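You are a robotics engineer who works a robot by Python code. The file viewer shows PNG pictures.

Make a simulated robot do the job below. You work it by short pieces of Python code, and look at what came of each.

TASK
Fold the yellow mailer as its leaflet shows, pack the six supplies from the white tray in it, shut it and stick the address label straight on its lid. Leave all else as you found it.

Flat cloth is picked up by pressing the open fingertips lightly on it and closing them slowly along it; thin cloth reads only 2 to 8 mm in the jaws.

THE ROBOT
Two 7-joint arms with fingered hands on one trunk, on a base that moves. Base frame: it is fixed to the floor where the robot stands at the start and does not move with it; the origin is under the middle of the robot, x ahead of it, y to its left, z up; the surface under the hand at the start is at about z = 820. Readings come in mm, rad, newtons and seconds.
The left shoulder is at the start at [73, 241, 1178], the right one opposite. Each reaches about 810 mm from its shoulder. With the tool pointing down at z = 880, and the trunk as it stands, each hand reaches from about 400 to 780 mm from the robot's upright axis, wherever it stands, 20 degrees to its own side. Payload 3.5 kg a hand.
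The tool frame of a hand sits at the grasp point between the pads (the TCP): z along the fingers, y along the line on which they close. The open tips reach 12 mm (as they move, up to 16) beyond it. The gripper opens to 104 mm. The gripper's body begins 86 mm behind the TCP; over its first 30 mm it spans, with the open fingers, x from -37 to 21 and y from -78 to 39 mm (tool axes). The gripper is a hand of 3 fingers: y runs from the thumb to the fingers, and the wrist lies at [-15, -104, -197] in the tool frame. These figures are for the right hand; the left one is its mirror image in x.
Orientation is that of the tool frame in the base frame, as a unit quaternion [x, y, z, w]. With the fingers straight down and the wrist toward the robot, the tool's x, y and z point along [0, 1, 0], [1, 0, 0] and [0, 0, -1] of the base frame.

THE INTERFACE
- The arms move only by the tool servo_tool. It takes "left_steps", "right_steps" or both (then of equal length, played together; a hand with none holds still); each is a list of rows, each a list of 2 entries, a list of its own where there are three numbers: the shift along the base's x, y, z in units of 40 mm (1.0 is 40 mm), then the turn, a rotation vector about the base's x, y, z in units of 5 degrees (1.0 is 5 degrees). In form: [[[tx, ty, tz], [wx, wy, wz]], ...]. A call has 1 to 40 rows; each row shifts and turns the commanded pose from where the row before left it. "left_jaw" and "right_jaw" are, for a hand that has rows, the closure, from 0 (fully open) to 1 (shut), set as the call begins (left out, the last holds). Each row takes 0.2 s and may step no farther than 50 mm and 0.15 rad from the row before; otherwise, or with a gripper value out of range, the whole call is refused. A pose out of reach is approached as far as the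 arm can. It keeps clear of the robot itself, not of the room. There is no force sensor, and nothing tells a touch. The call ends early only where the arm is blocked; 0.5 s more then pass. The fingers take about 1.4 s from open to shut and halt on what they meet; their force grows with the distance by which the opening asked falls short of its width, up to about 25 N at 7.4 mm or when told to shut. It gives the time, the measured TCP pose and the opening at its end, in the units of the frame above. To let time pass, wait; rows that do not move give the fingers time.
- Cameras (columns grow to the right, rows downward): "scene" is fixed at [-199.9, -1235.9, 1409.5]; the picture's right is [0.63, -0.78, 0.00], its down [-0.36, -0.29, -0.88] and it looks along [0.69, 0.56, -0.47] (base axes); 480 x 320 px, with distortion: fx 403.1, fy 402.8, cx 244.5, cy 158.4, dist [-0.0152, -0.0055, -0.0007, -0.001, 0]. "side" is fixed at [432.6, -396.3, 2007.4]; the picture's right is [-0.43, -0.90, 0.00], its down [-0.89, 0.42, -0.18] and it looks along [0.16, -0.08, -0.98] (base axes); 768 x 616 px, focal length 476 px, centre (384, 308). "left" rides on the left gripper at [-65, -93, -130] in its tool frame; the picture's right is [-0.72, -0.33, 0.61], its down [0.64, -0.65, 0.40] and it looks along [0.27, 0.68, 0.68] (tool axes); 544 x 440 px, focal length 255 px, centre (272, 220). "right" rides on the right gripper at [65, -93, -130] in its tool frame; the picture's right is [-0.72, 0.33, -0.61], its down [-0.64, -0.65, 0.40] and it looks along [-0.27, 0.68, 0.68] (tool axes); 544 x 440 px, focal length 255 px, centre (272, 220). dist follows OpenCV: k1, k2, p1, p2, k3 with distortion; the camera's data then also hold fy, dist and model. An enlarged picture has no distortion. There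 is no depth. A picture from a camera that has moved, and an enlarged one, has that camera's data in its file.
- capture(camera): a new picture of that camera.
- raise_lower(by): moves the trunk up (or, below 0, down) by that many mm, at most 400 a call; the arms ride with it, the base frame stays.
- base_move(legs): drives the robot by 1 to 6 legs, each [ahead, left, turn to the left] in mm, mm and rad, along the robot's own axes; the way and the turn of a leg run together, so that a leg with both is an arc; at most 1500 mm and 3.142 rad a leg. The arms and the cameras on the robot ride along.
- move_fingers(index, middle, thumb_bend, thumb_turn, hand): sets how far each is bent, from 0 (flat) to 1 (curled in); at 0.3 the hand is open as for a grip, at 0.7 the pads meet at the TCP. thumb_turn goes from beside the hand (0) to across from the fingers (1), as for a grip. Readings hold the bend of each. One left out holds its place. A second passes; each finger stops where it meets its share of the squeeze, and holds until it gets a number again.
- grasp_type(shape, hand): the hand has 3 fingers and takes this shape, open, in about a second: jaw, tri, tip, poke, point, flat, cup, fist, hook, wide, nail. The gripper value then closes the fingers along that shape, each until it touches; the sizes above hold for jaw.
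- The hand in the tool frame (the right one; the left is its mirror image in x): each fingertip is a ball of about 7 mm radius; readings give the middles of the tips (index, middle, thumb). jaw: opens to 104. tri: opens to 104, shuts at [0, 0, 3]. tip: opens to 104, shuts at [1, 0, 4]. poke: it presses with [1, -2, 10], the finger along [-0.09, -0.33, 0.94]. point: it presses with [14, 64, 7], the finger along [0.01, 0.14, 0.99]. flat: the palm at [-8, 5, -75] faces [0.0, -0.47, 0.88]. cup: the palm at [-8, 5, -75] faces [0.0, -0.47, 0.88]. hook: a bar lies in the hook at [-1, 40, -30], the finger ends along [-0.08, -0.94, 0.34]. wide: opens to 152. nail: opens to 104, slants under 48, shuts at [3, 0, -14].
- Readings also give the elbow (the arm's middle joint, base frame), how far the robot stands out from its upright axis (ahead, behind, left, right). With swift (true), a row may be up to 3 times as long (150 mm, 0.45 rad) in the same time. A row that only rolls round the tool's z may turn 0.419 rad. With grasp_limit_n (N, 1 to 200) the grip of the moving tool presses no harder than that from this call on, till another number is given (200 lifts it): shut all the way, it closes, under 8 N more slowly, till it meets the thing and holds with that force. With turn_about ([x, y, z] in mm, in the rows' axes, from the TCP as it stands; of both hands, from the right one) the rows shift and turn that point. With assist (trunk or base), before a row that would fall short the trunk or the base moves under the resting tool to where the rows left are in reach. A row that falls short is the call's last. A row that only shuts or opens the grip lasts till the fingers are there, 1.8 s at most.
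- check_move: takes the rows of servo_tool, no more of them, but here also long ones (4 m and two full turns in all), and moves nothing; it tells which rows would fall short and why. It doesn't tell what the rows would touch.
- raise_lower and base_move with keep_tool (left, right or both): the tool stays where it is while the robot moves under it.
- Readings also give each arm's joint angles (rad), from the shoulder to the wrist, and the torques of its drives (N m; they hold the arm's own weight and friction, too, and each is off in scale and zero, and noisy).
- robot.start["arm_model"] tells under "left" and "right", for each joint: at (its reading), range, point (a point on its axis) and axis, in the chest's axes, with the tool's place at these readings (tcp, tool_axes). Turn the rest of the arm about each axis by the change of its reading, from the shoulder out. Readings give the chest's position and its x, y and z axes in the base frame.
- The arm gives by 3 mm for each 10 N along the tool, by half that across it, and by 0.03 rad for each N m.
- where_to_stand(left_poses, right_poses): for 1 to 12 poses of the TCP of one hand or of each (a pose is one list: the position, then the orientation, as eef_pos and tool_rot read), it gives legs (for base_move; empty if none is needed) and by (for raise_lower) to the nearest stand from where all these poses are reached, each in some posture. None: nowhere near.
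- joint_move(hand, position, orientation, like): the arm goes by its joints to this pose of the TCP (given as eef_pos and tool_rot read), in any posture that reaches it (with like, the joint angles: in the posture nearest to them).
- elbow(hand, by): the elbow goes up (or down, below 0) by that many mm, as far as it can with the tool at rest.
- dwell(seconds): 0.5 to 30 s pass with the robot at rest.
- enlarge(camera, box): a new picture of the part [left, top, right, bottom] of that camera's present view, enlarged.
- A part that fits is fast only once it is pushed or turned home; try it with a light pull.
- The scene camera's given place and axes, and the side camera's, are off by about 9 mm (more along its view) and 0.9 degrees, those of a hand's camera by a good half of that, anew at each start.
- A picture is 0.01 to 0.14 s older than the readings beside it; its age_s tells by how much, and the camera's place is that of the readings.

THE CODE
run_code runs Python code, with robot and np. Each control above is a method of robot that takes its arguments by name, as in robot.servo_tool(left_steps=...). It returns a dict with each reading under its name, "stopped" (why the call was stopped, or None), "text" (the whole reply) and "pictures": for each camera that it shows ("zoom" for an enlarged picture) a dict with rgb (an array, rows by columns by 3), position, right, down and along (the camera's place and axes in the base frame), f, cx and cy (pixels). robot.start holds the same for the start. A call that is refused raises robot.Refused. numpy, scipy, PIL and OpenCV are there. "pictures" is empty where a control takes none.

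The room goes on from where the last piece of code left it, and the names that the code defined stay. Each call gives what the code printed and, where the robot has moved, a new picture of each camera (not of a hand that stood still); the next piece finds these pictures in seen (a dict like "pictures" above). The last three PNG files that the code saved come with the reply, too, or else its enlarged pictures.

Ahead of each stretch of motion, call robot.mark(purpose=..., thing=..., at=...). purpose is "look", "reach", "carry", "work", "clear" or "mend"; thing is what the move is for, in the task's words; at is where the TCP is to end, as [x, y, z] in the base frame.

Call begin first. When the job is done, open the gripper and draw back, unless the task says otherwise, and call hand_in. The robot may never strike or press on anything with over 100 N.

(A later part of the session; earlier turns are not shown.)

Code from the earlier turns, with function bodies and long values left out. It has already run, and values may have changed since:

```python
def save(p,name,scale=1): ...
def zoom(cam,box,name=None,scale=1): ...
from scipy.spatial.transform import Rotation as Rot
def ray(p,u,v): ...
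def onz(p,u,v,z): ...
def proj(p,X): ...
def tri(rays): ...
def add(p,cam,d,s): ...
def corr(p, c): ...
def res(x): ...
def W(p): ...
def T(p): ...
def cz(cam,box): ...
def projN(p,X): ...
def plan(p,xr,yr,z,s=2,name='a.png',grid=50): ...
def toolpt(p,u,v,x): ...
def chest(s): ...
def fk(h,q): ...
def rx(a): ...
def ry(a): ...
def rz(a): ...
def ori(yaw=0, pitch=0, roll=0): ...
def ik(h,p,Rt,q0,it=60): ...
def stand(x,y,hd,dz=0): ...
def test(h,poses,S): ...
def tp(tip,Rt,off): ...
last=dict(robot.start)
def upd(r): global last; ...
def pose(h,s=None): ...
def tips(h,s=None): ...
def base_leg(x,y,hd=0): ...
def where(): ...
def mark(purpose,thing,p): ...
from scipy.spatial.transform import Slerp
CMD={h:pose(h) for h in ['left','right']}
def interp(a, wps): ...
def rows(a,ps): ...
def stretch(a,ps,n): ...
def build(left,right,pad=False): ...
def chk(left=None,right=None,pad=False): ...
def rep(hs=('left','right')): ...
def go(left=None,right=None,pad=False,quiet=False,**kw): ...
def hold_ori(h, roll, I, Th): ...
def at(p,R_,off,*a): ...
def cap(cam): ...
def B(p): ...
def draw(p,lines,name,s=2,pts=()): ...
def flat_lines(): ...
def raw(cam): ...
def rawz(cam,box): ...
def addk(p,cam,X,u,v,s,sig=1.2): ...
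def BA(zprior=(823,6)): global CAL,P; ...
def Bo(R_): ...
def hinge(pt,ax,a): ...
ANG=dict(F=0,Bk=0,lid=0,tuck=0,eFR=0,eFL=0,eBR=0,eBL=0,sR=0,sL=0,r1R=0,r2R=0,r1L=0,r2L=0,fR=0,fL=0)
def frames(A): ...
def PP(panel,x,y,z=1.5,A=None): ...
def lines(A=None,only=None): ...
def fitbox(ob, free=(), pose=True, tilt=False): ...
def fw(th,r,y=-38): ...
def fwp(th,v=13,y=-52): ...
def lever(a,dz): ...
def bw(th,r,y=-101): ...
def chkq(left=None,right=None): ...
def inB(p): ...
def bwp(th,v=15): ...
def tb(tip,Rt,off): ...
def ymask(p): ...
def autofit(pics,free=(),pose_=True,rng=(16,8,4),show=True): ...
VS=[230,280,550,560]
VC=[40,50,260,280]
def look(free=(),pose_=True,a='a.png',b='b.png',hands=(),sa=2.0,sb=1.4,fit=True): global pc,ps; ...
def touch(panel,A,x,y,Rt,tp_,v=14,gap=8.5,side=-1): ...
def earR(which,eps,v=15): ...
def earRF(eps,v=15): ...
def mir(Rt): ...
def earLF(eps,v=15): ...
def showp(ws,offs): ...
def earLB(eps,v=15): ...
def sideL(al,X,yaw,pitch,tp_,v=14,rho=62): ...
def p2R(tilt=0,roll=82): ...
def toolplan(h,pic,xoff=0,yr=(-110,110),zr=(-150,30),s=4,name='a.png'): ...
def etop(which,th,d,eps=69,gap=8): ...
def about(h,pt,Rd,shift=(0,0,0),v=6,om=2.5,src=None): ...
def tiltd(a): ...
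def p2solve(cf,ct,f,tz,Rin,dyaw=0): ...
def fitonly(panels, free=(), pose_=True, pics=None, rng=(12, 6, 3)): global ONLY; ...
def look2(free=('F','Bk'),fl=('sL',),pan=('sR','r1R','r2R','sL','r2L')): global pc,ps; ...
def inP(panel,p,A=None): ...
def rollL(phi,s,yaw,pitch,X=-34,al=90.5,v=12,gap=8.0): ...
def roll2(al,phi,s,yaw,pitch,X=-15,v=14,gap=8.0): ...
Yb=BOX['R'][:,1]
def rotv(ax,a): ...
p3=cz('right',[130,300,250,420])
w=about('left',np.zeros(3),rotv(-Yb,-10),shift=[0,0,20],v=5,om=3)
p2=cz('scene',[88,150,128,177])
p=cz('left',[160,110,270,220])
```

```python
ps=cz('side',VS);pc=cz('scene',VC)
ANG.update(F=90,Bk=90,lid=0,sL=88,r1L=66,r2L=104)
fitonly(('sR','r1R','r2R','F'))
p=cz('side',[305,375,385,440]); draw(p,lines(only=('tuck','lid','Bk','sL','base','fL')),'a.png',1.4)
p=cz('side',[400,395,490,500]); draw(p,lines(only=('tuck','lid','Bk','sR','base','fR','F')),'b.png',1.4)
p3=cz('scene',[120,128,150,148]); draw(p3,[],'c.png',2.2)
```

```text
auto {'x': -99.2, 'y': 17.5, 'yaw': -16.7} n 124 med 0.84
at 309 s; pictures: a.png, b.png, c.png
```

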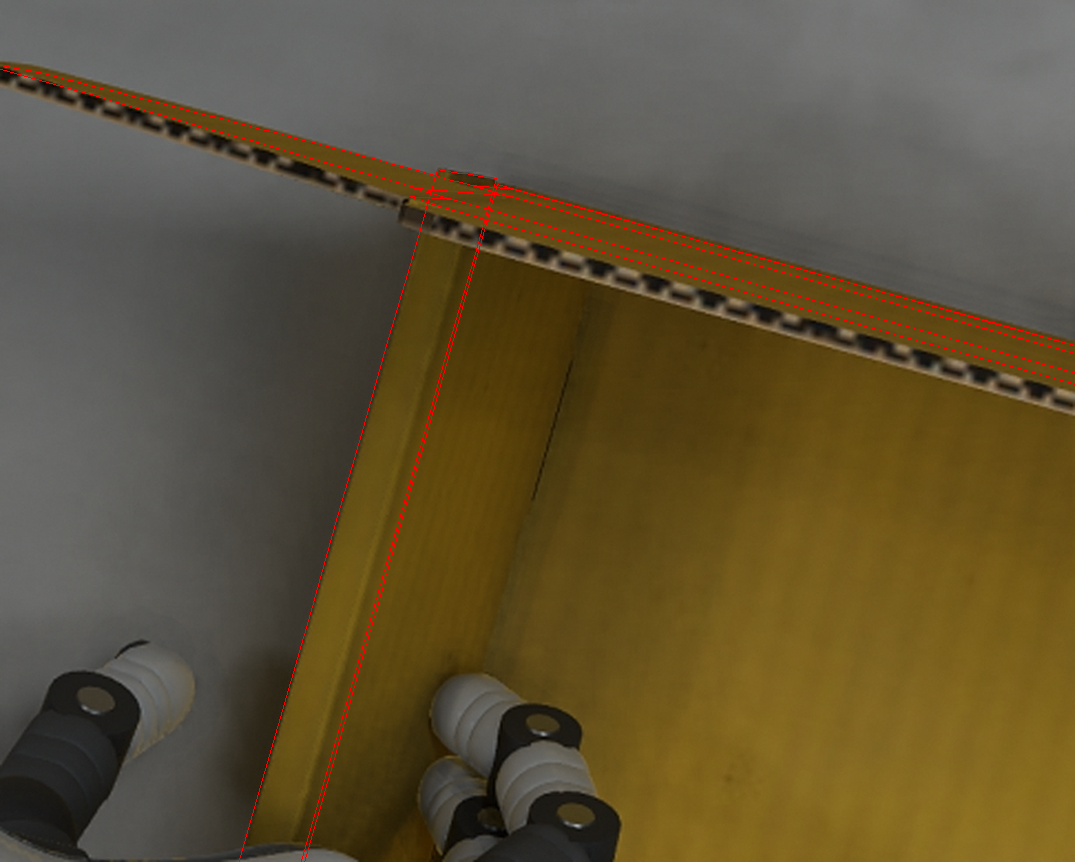

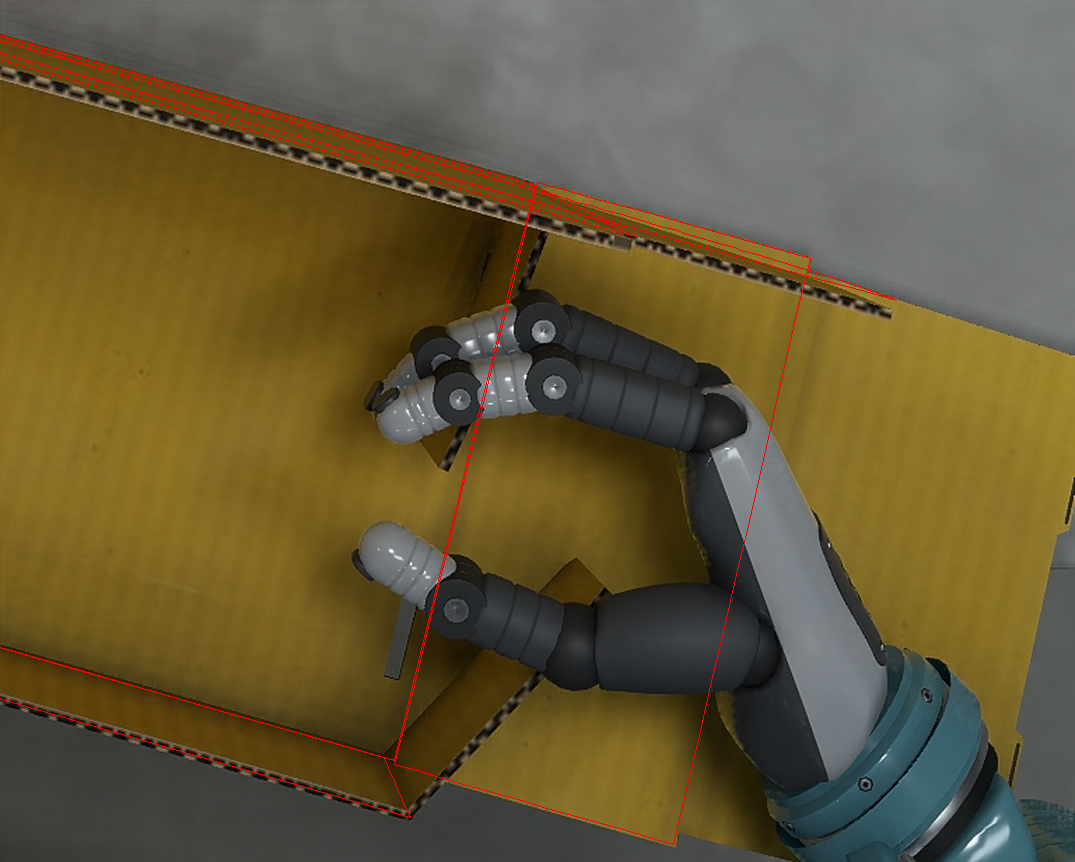

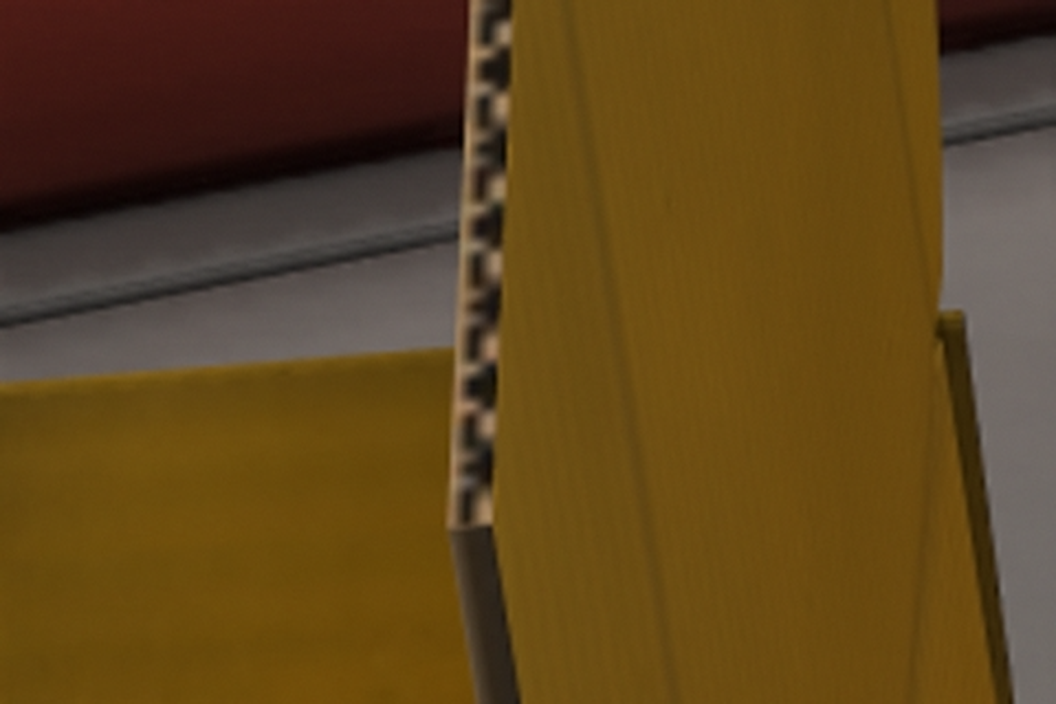

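```python
mark('work','left inner panel',CMD['left'][0])
pr,Rr=CMD['right']
go(right=[(pr+[0,0,2.5],Rr,1)],right_jaw=0.79)
w=about('left',np.zeros(3),rotv(-Yb,-8),shift=[0,0,-7],v=3,om=3)
go(left=[w],quiet=True)
go(left=[w]*5,left_jaw=1.0,grasp_limit_n=12)
print(last['left_joint torques'],last['left_width'],last['left_bend'],last['left_fingertips'],[inB(t).round(0) for t in tips('left')])
p2=cz('scene',[88,150,128,177]); draw(p2,[],'b.png',2.2)
p=cz('left',[170,110,280,220]); draw(p,[],'a.png',1.8)
p=cz('side',[305,375,385,440]); draw(p,lines(only=('tuck','lid','Bk','sL','base','fL')),'c.png',1.4)
```

```text
right tcp [-128.9  -80.8   91.6] err [1.5 1.  4.7] rot [-1.  -0.7  0.5] w 33.9 elbow [-538.5 -290.8   65.3] 
   tips [[-106.5, -79.9, 100.8], [-104.1, -81.2, 83.2], [-153.1, -74.2, 88.8]] q [0.108, 0.239, -0.093, 1.714, 1.866, -0.639, -0.079]
left tcp [-75.2 154.   25.1] err [3.1 6.6 0.6] rot [0.3 0.1 0.7] w 13.7 elbow [-324.5  416.5  244.1] 
   tips [[-84.7, 136.7, 19.9], [-70.0, 131.7, 25.2], [-74.7, 154.7, 23.5]] q [1.229, 0.63, -1.243, 1.389, 1.682, -1.045, -1.388]
[9.53, -2.09, 4.22, 2.74, 1.59, 0.41, 0.14] 13.7 [0.62, 0.61, 0.72, 1.0] [[-6.0, 19.3, 2.8], [10.4, 20.2, 2.4], [-0.2, -0.7, 1.6]] [array([-20., 118.,  20.]), array([ -5., 118.,  25.]), array([-16., 138.,  24.])]
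at 316 s; pictures: scene, right, left, side, b.png, a.png, c.png
```

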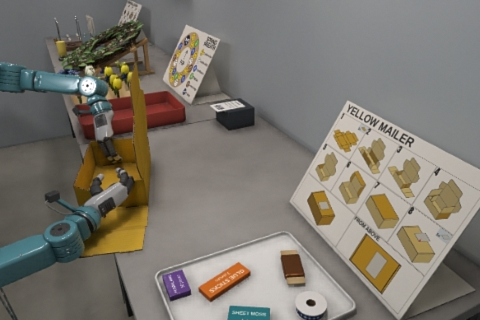

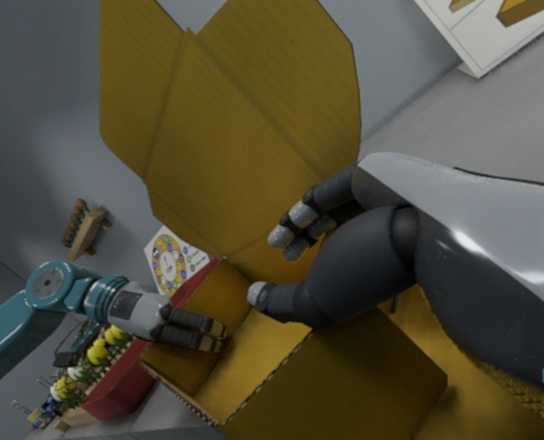

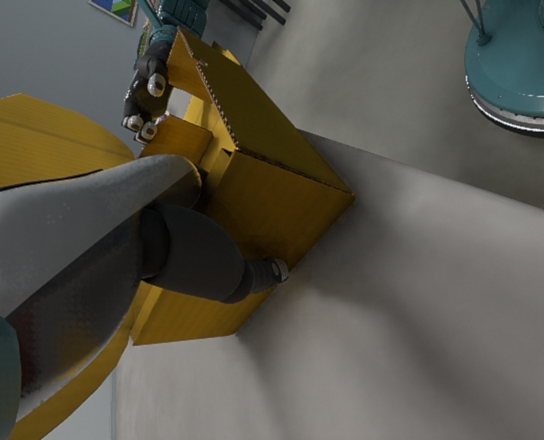

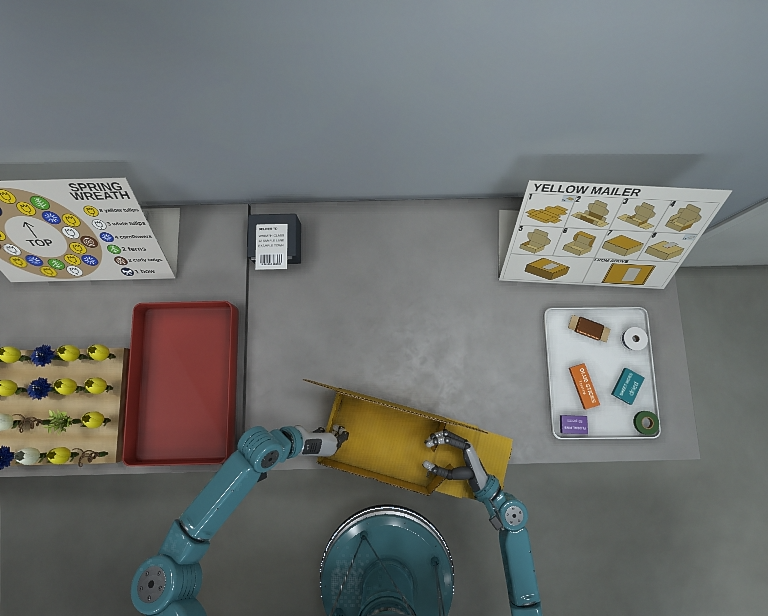

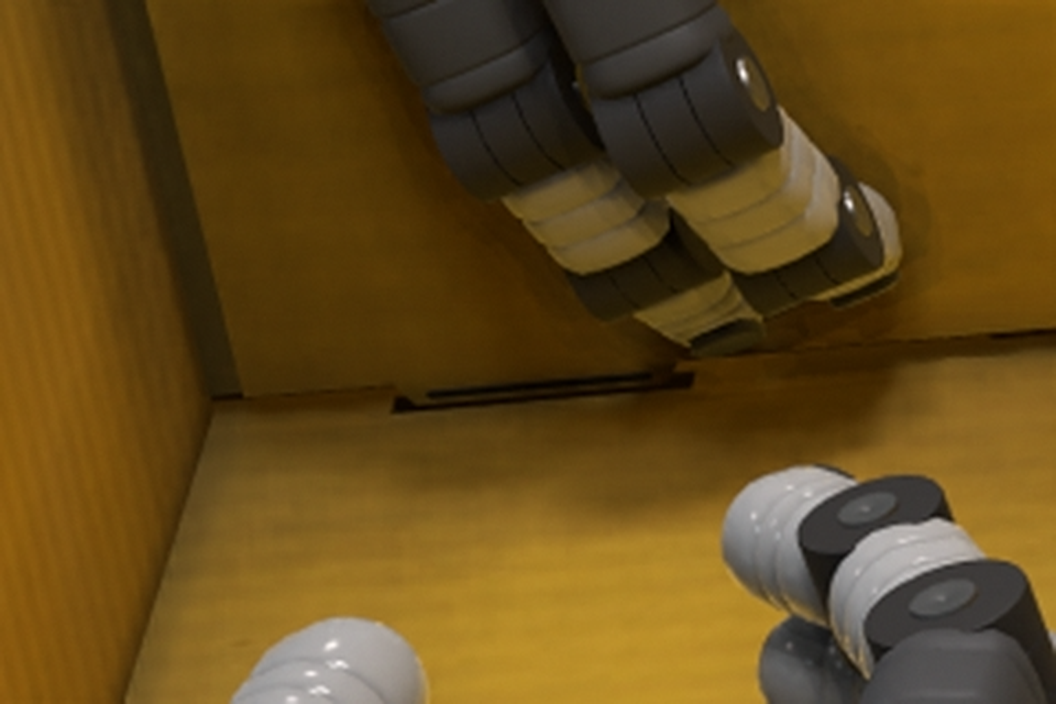

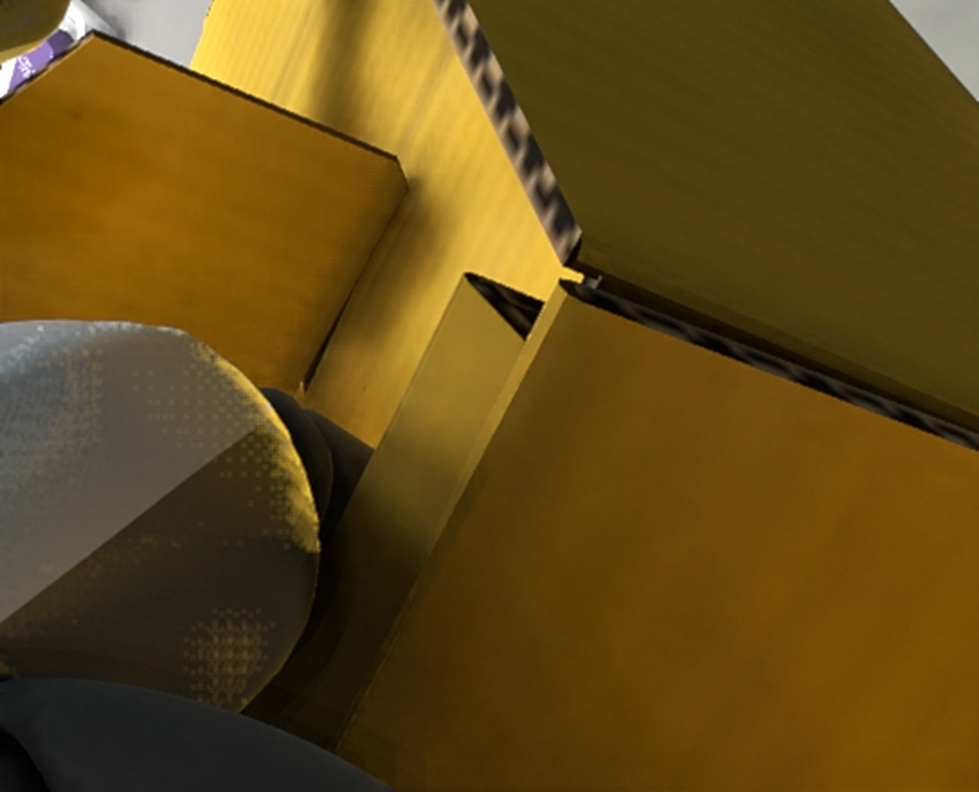

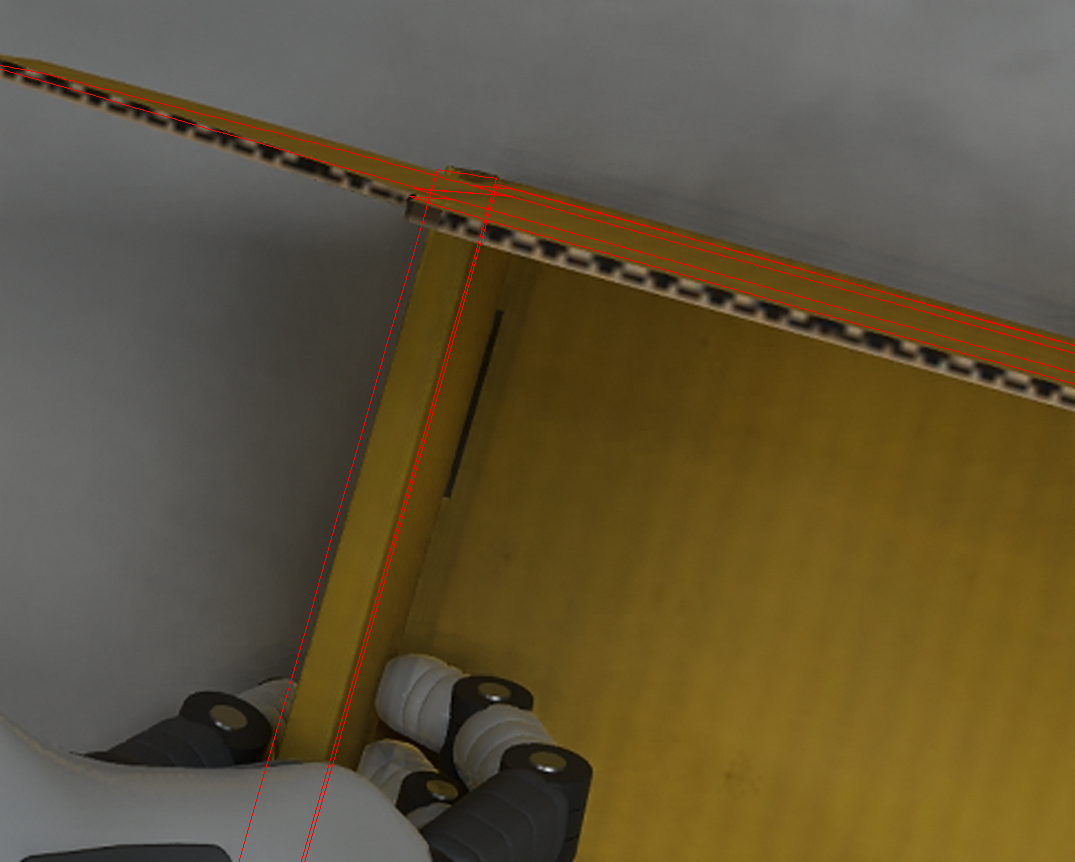

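```python
def tabpics(names=('a.png','b.png')):
    p=cz('left',[150,110,260,220]); draw(p,[],names[0],1.5)
    p2=cz('scene',[92,158,116,174]); draw(p2,[],names[1],2.0)
from PIL import Image
def stack(ims,name):
    w=sum(i.width for i in ims); h=max(i.height for i in ims); o=Image.new('RGB',(w,h)); x=0
    for i in ims: o.paste(i,(x,0)); x+=i.width
    o.save(name)
def pil(p,s=1): im=Image.fromarray(np.asarray(p['rgb']).astype(np.uint8)); return im.resize((int(im.width*s),int(im.height*s)),Image.LANCZOS)
A_=[];B_=[]
w=about('left',np.zeros(3),rotv(-Yb,6),shift=Yb*2+[0,0,-11],v=2.5,om=2)
go(left=[w,w],left_jaw=1.0,grasp_limit_n=8)
A_.append(pil(cz('left',[160,120,240,200]),1)); B_.append(pil(cz('scene',[92,158,112,174]),1.1))
w=about('left',np.zeros(3),rotv(-Yb,5),shift=[0,0,-10],v=2,om=1.5)
go(left=[w,w])
print(last['left_joint torques'],last['left_width'],[inB(t).round(0) for t in tips('left')])
A_.append(pil(cz('left',[160,120,240,200]),1)); B_.append(pil(cz('scene',[92,158,112,174]),1.1))
stack(A_,'a.png'); stack(B_,'b.png')
```

```text
left tcp [-76.3 153.8  17.9] err [1.4 4.5 4.4] rot [-0.   0.4  0.6] w 13.2 elbow [-338.7  430.5  234.5] 
   tips [[-85.4, 136.7, 12.6], [-70.2, 132.9, 18.8], [-75.1, 155.4, 14.8]] q [1.171, 0.675, -1.225, 1.466, 1.637, -0.937, -1.417]
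left tcp [-75.8 150.9  18.7] err [ 2.   1.5 15.2] rot [0.3 1.7 1.4] w 11.7 elbow [-344.8  434.9  230. ] 
   tips [[-83.9, 133.7, 12.5], [-69.3, 128.2, 19.6], [-75.0, 153.8, 15.7]] q [1.141, 0.7, -1.218, 1.515, 1.597, -0.869, -1.414]
[0.58, 4.0, -2.36, -0.34, -1.76, -1.09, -0.32] 11.7 [array([-19., 116.,  12.]), array([ -3., 115.,  20.]), array([-16., 137.,  16.])]
at 320 s; pictures: scene, left, side, a.png, b.png
```

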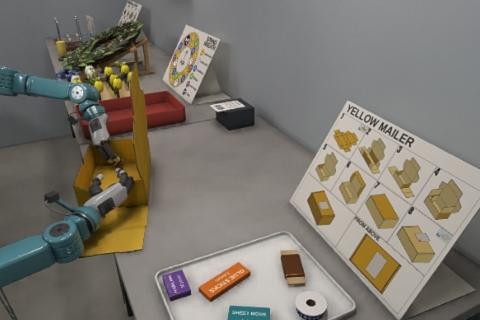

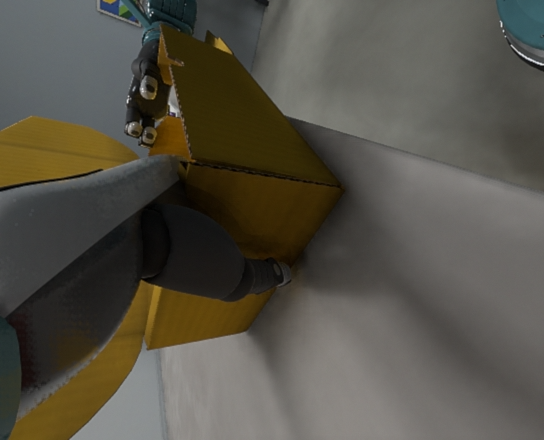

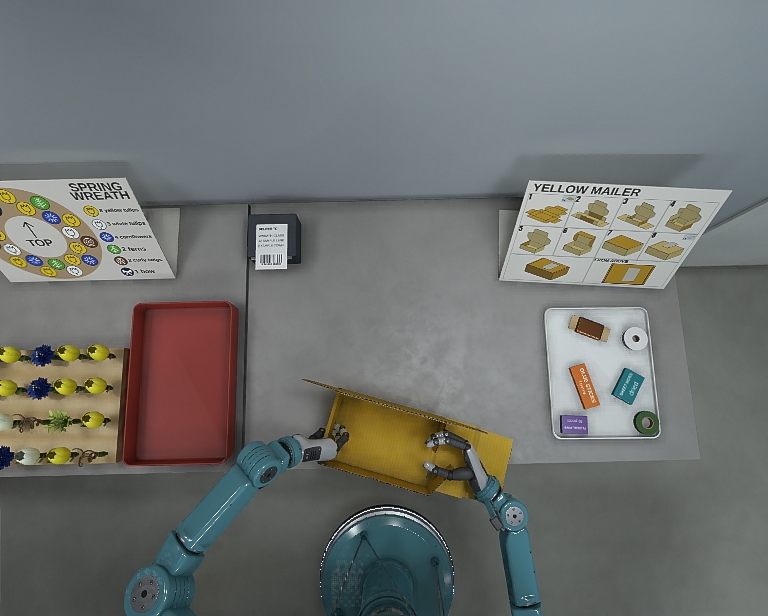

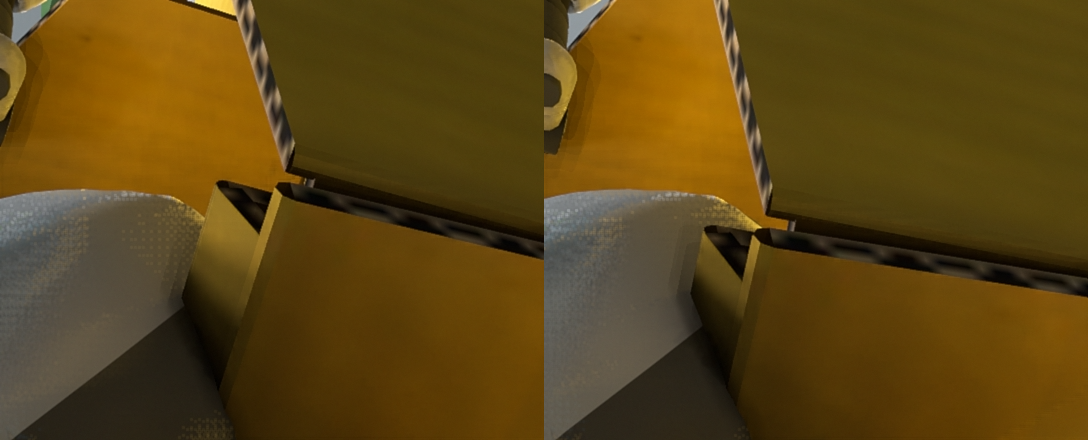

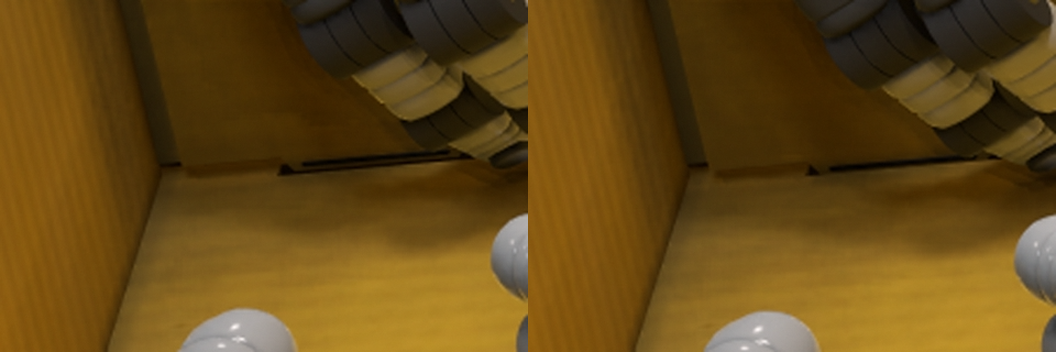

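```python
p=cz('side',[328,392,358,417]); draw(p,[],'a.png',1.3)
p2=cz('scene',[100,160,140,176]); draw(p2,[],'b.png',2.6)
p3=cz('right',[190,340,250,400]); draw(p3,[],'c.png',1.6)
```

```text
at 320 s; pictures: a.png, b.png, c.png
```

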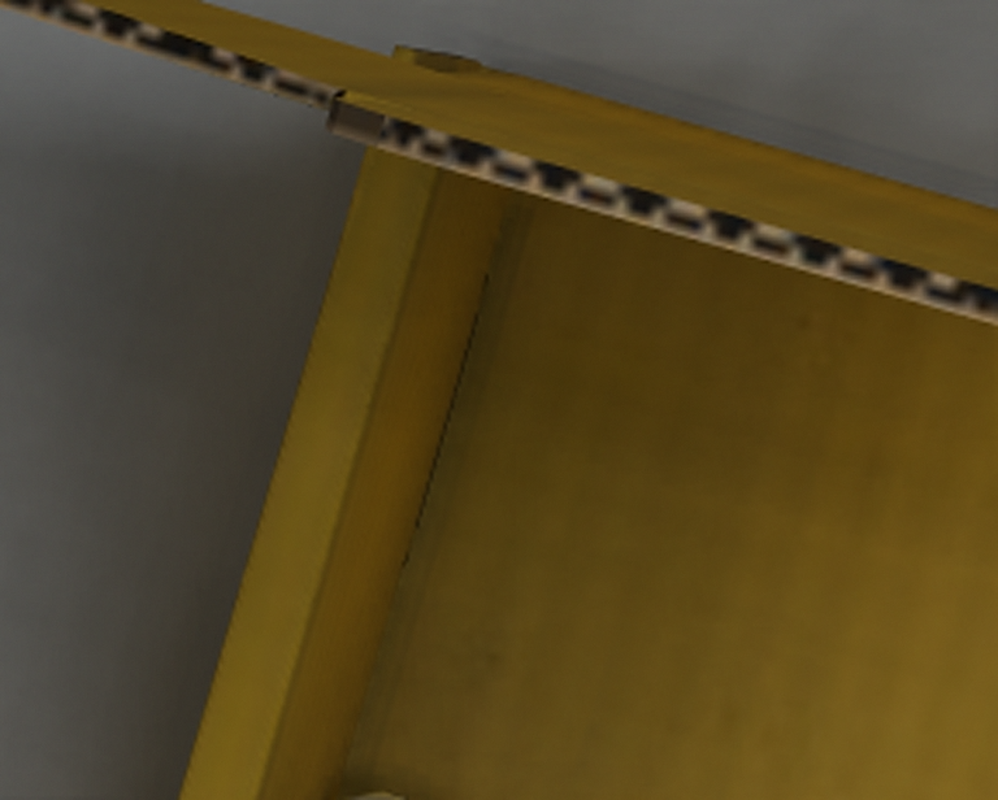

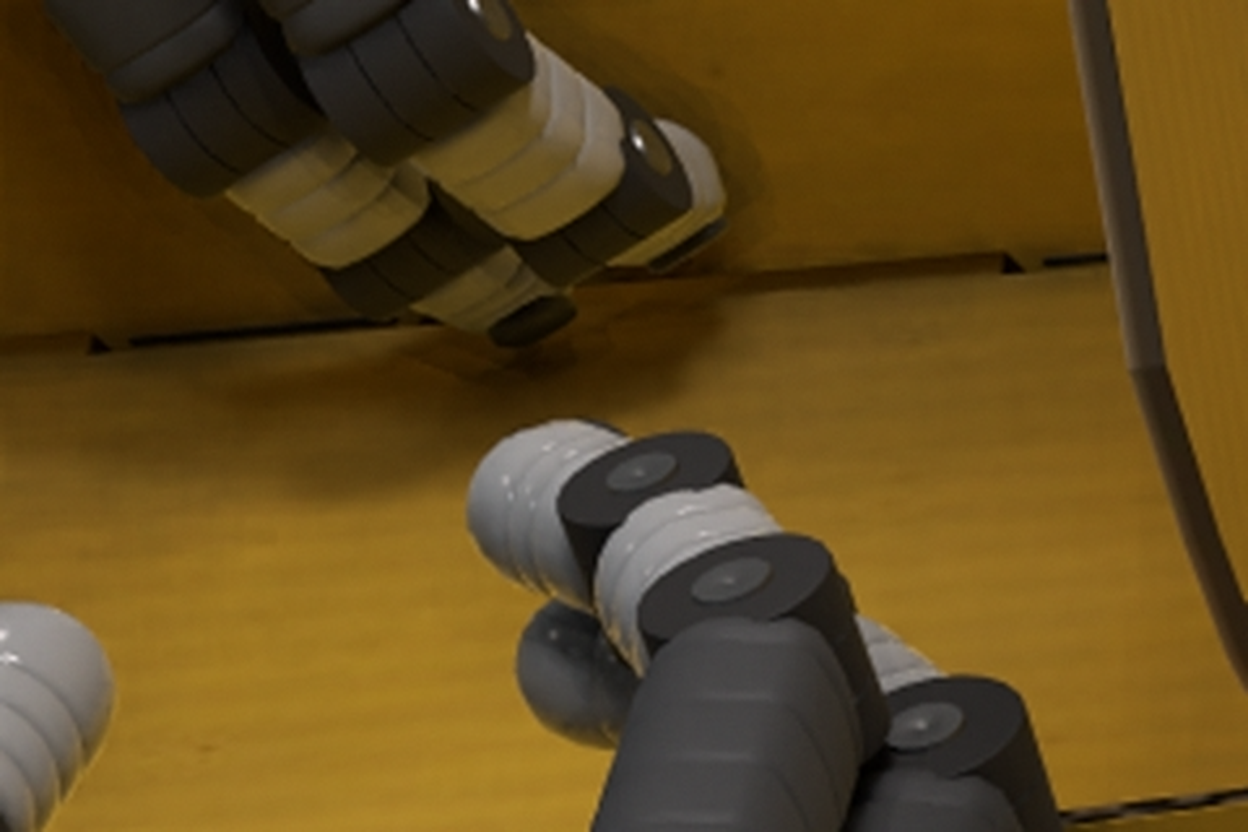

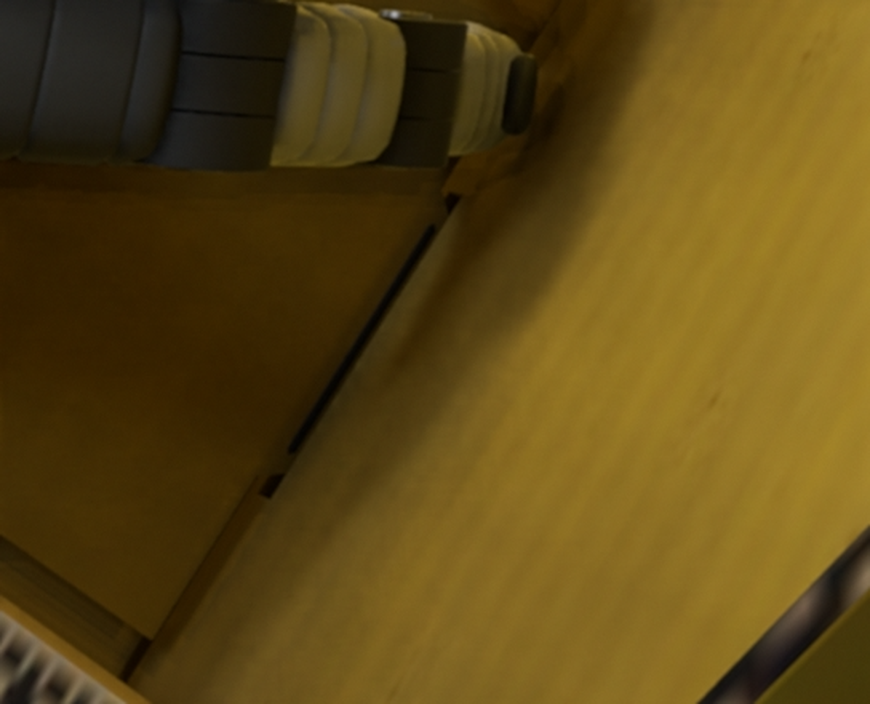

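```python
A_=[];B_=[]
for k in range(2):
    w=about('left',np.zeros(3),rotv(-Yb,1.5),shift=Yb*1.5+[0,0,-7],v=2,om=1.5)
    go(left=[w,w],left_jaw=1.0,grasp_limit_n=12)
    print(last['left_joint torques'],last['left_width'],[inB(t).round(0) for t in tips('left')])
    A_.append(pil(cz('left',[150,130,230,210]),1)); B_.append(pil(cz('scene',[120,158,140,174]),1.1))
    if last['stopped']: break
stack(A_,'a.png'); stack(B_,'b.png')
p=cz('side',[328,392,358,417]); draw(p,[],'c.png',1.0)
```

```text
left tcp [-75.2 150.7  18.5] err [ 2.2 -0.  22. ] rot [0.9 2.4 1.6] w 12.5 elbow [-347.9  438.2  230.5] 
   tips [[-83.3, 134.3, 12.4], [-69.1, 129.3, 20.1], [-73.8, 154.2, 16.5]] q [1.138, 0.703, -1.22, 1.525, 1.576, -0.855, -1.403]
[-3.08, 5.56, -5.48, -2.36, -2.87, -1.7, -0.68] 12.5 [array([-18., 116.,  12.]), array([ -3., 116.,  20.]), array([-15., 138.,  17.])]
STOPPED stopped in row 5 (left hand): the arm was blocked; the commanded pose is now the measured one
time_s: 322.1
left_eef_pos: [421.5, -234.8, 838.2]
left_tool_rot: [0.919, -0.314, 0.23, 0.057]
left_width: 12.6
left_shape: jaw
left_bend: [0.63, 0.62, 0.71, 1.0]
left_fingertips: [[-5.5, 17.7, 2.8], [10.7, 19.3, 3.1], [-1.0, -1.6, 2.0]]
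left_joint angles: [1.171, 0.705, -1.251, 1.527, 1.574, -0.852, -1.363]
left_joint torques: [7.03, 2.61, 2.56, 2.02, 0.49, 0.02, -0.07]
left_elbow: [292.2, 131.5,
left tcp [-72.7 153.6  18.4] err [0. 0. 0.] rot [0. 0. 0.] w 12.6 elbow [-342.5  433.1  235.8] 
   tips [[-80.1, 137.3, 12.7], [-66.3, 132.3, 19.8], [-72.3, 155.2, 16.2]] q [1.171, 0.705, -1.251, 1.527, 1.574, -0.852, -1.363]
[7.03, 2.61, 2.56, 2.02, 0.49, 0.02, -0.07] 12.6 [array([-16., 120.,  13.]), array([ -2., 119.,  20.]), array([-14., 140.,  16.])]
at 322 s; pictures: scene, left, side, a.png, b.png, c.png
```

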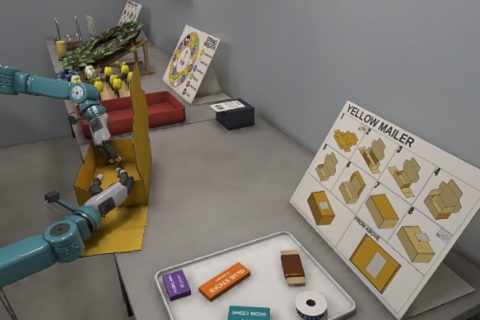

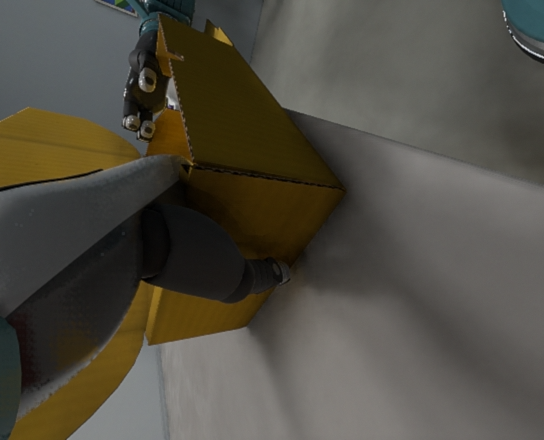

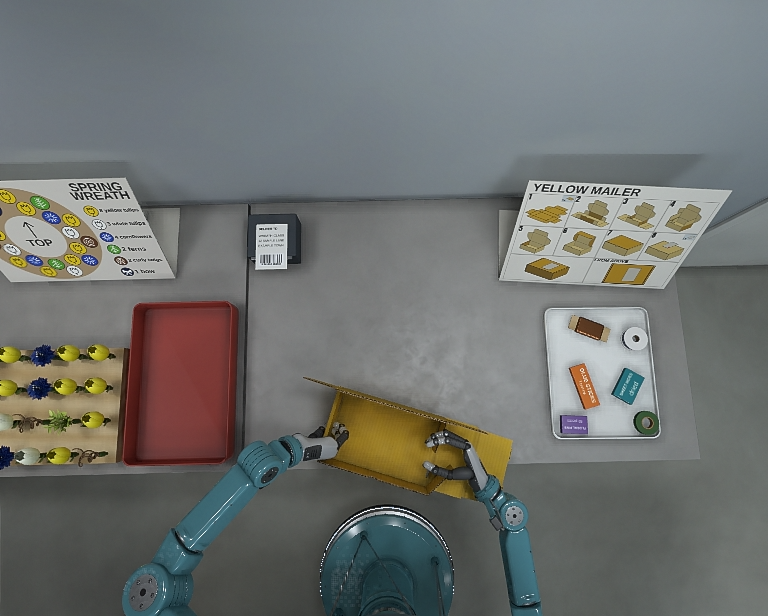

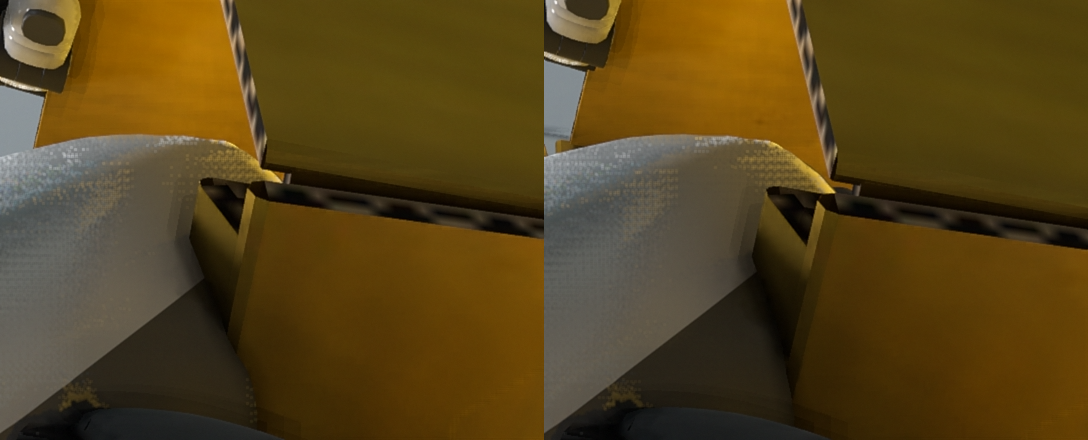

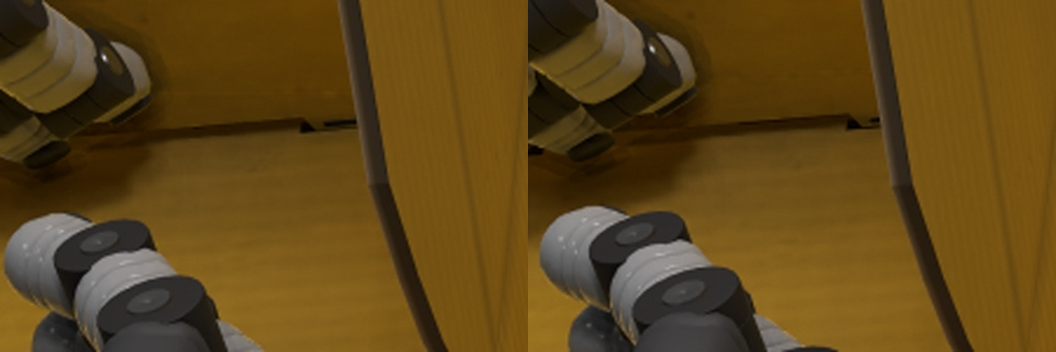

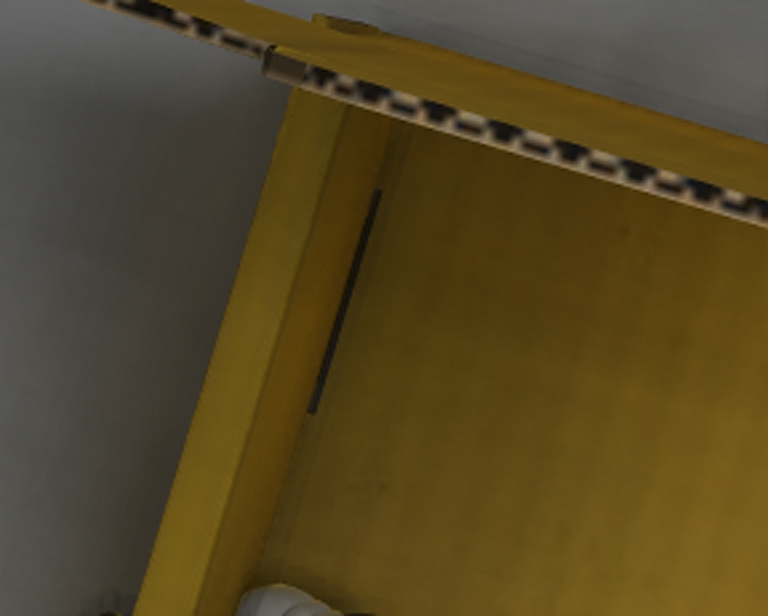

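```python
ps=cz('side',VS);pc=cz('scene',VC)
ANG.update(F=88.5,Bk=90.4,sL=90,r1L=68,r2L=112)
fitonly(('sR','r1R','r2R','F','fL','fR'))
RTc=np.array([0,-8,3.])
Rq=Bo(ori(70,25))
pr,Rr=CMD['right']; Rm=Slerp([0,1],Rot.from_matrix([Rr,Rq]))
wr=[(pr+[0,0,22],Rr,11),(B([5,-85,140]),Rm(.25).as_matrix(),30),(B([25,20,150]),Rm(.8).as_matrix(),35),at(B([38,124,113]),Rq,RTc,30)]
showp(wr,[RTc,np.array([-11,7,4.]),np.array([-15,-104,-197.]),np.array([65,-93,-130.])])
print(chk(right=wr+[at(B([38,124,75]),Rq,RTc,30)]))
```

```text
auto {'x': -96.6, 'y': 17.9, 'yaw': -17.8} n 172 med 0.99
[[-10.0, -103.0, 108.0], [6.0, -100.0, 99.0], [-74.0, -314.0, 74.0], [-81.0, -251.0, 157.0]]
[[-3.0, -85.0, 137.0], [15.0, -81.0, 131.0], [-40.0, -304.0, 144.0], [-76.0, -224.0, 203.0]]
[[21.0, 16.0, 144.0], [38.0, 23.0, 147.0], [-8.0, -174.0, 255.0], [-74.0, -97.0, 229.0]]
[[38.0, 124.0, 113.0], [53.0, 133.0, 118.0], [-7.0, -42.0, 254.0], [-69.0, 21.0, 198.0]]
19 rows: every row is in reach
True
at 322 s; pictures: scene, side, 475_zoom.png, 476_zoom.png
```

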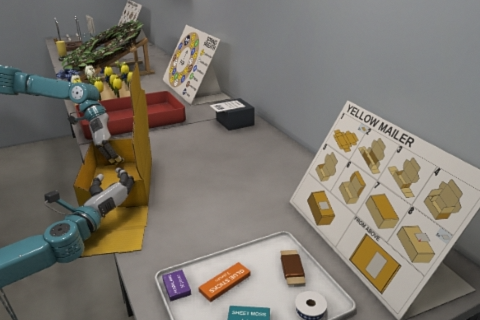

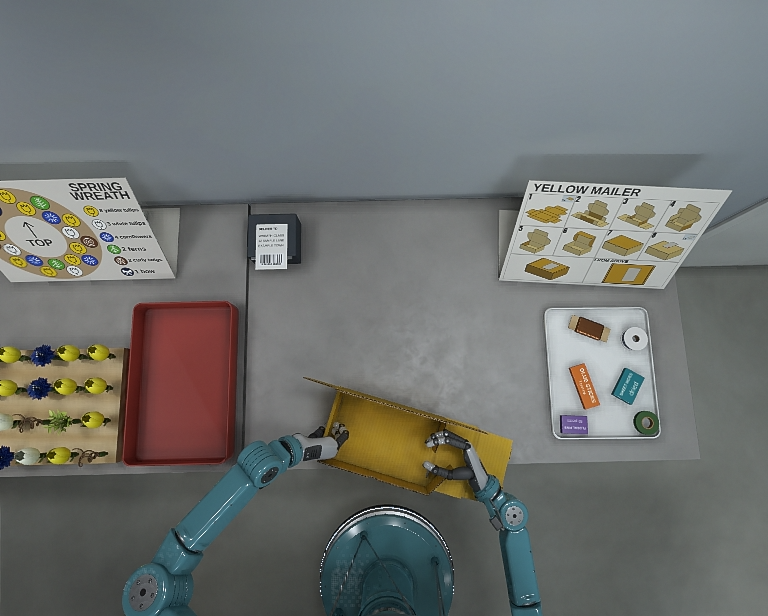

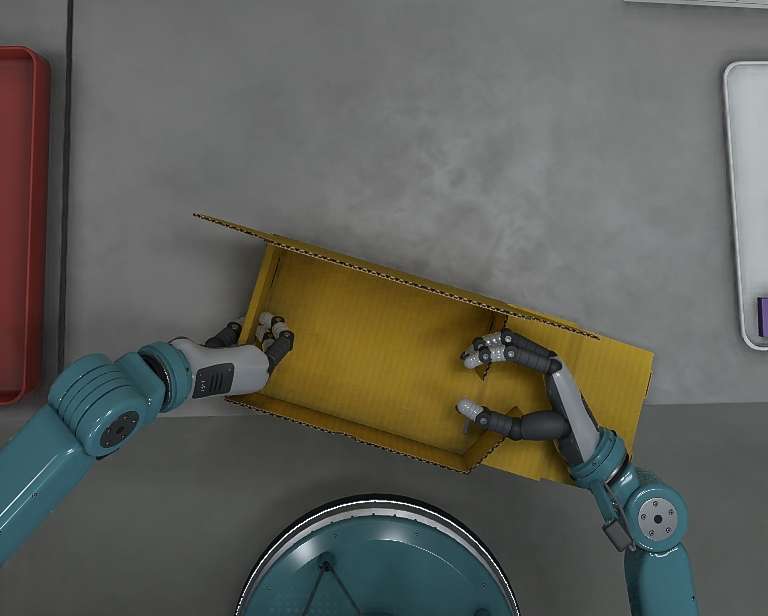

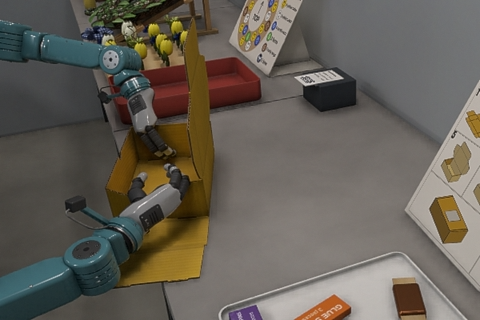

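```python
mark('reach','left inner panel',wr[-1][0])
go(right=wr[:1],quiet=True)
go(right=wr[1:],right_jaw=1.0); rep(['left'])
print(last['right_fingertips'])
ps=cz('side',VS);pc=cz('scene',VC)
fitonly(('sR','r1R','r2R','F','fL','fR'),('F','Bk'))
p=cz('side',[290,370,410,480]); draw(p,lines(only=('r1L','sL','F','base')),'a.png',1.3,tips('right'))
p=cz('scene',[85,110,160,180]); draw(p,[],'b.png',2.0,tips('right'))
p=cap('right'); draw(p,lines(only=('r1L','sL','F','base')),'c.png',2.0,tips('right'))
print([inB(t).round(1) for t in tips('right')])
```

```text
right tcp [-16.9 129.8 122.9] err [1.9 0.7 3.8] rot [-0.8 -0.5  0.3] w 0.0 elbow [-307.2 -212.6  187.7] 
   tips [[-18.5, 136.9, 120.2], [-8.8, 126.4, 121.1], [-16.4, 128.3, 120.4]] q [1.059, 0.045, -0.843, 1.307, 0.766, -0.831, -0.091]
left tcp [-72.  151.7  17.5] err [ 0.7 -1.9 -0.9] rot [-0.5 -0.2 -0.5] w 12.6 elbow [-342.3  438.2  234.7] 
   tips [[-79.4, 135.5, 11.9], [-66.3, 129.4, 19.1], [-71.6, 153.3, 15.3]] q [1.162, 0.709, -1.246, 1.531, 1.583, -0.843, -1.382]
[[5.6, 3.1, 4.3], [-8.5, 1.2, 2.7], [-1.3, -1.9, 1.9]]
auto {'x': -103.7, 'y': 16.6, 'yaw': -20.5, 'F': 88.4, 'Bk': 90.0} n 171 med 1.1
[array([ 37.6, 142.5, 120.2]), array([ 50.4, 136.1, 121.1]), array([ 42.6, 135.2, 120.4])]
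at 327 s; pictures: scene, right, side, a.png, b.png, c.png
```

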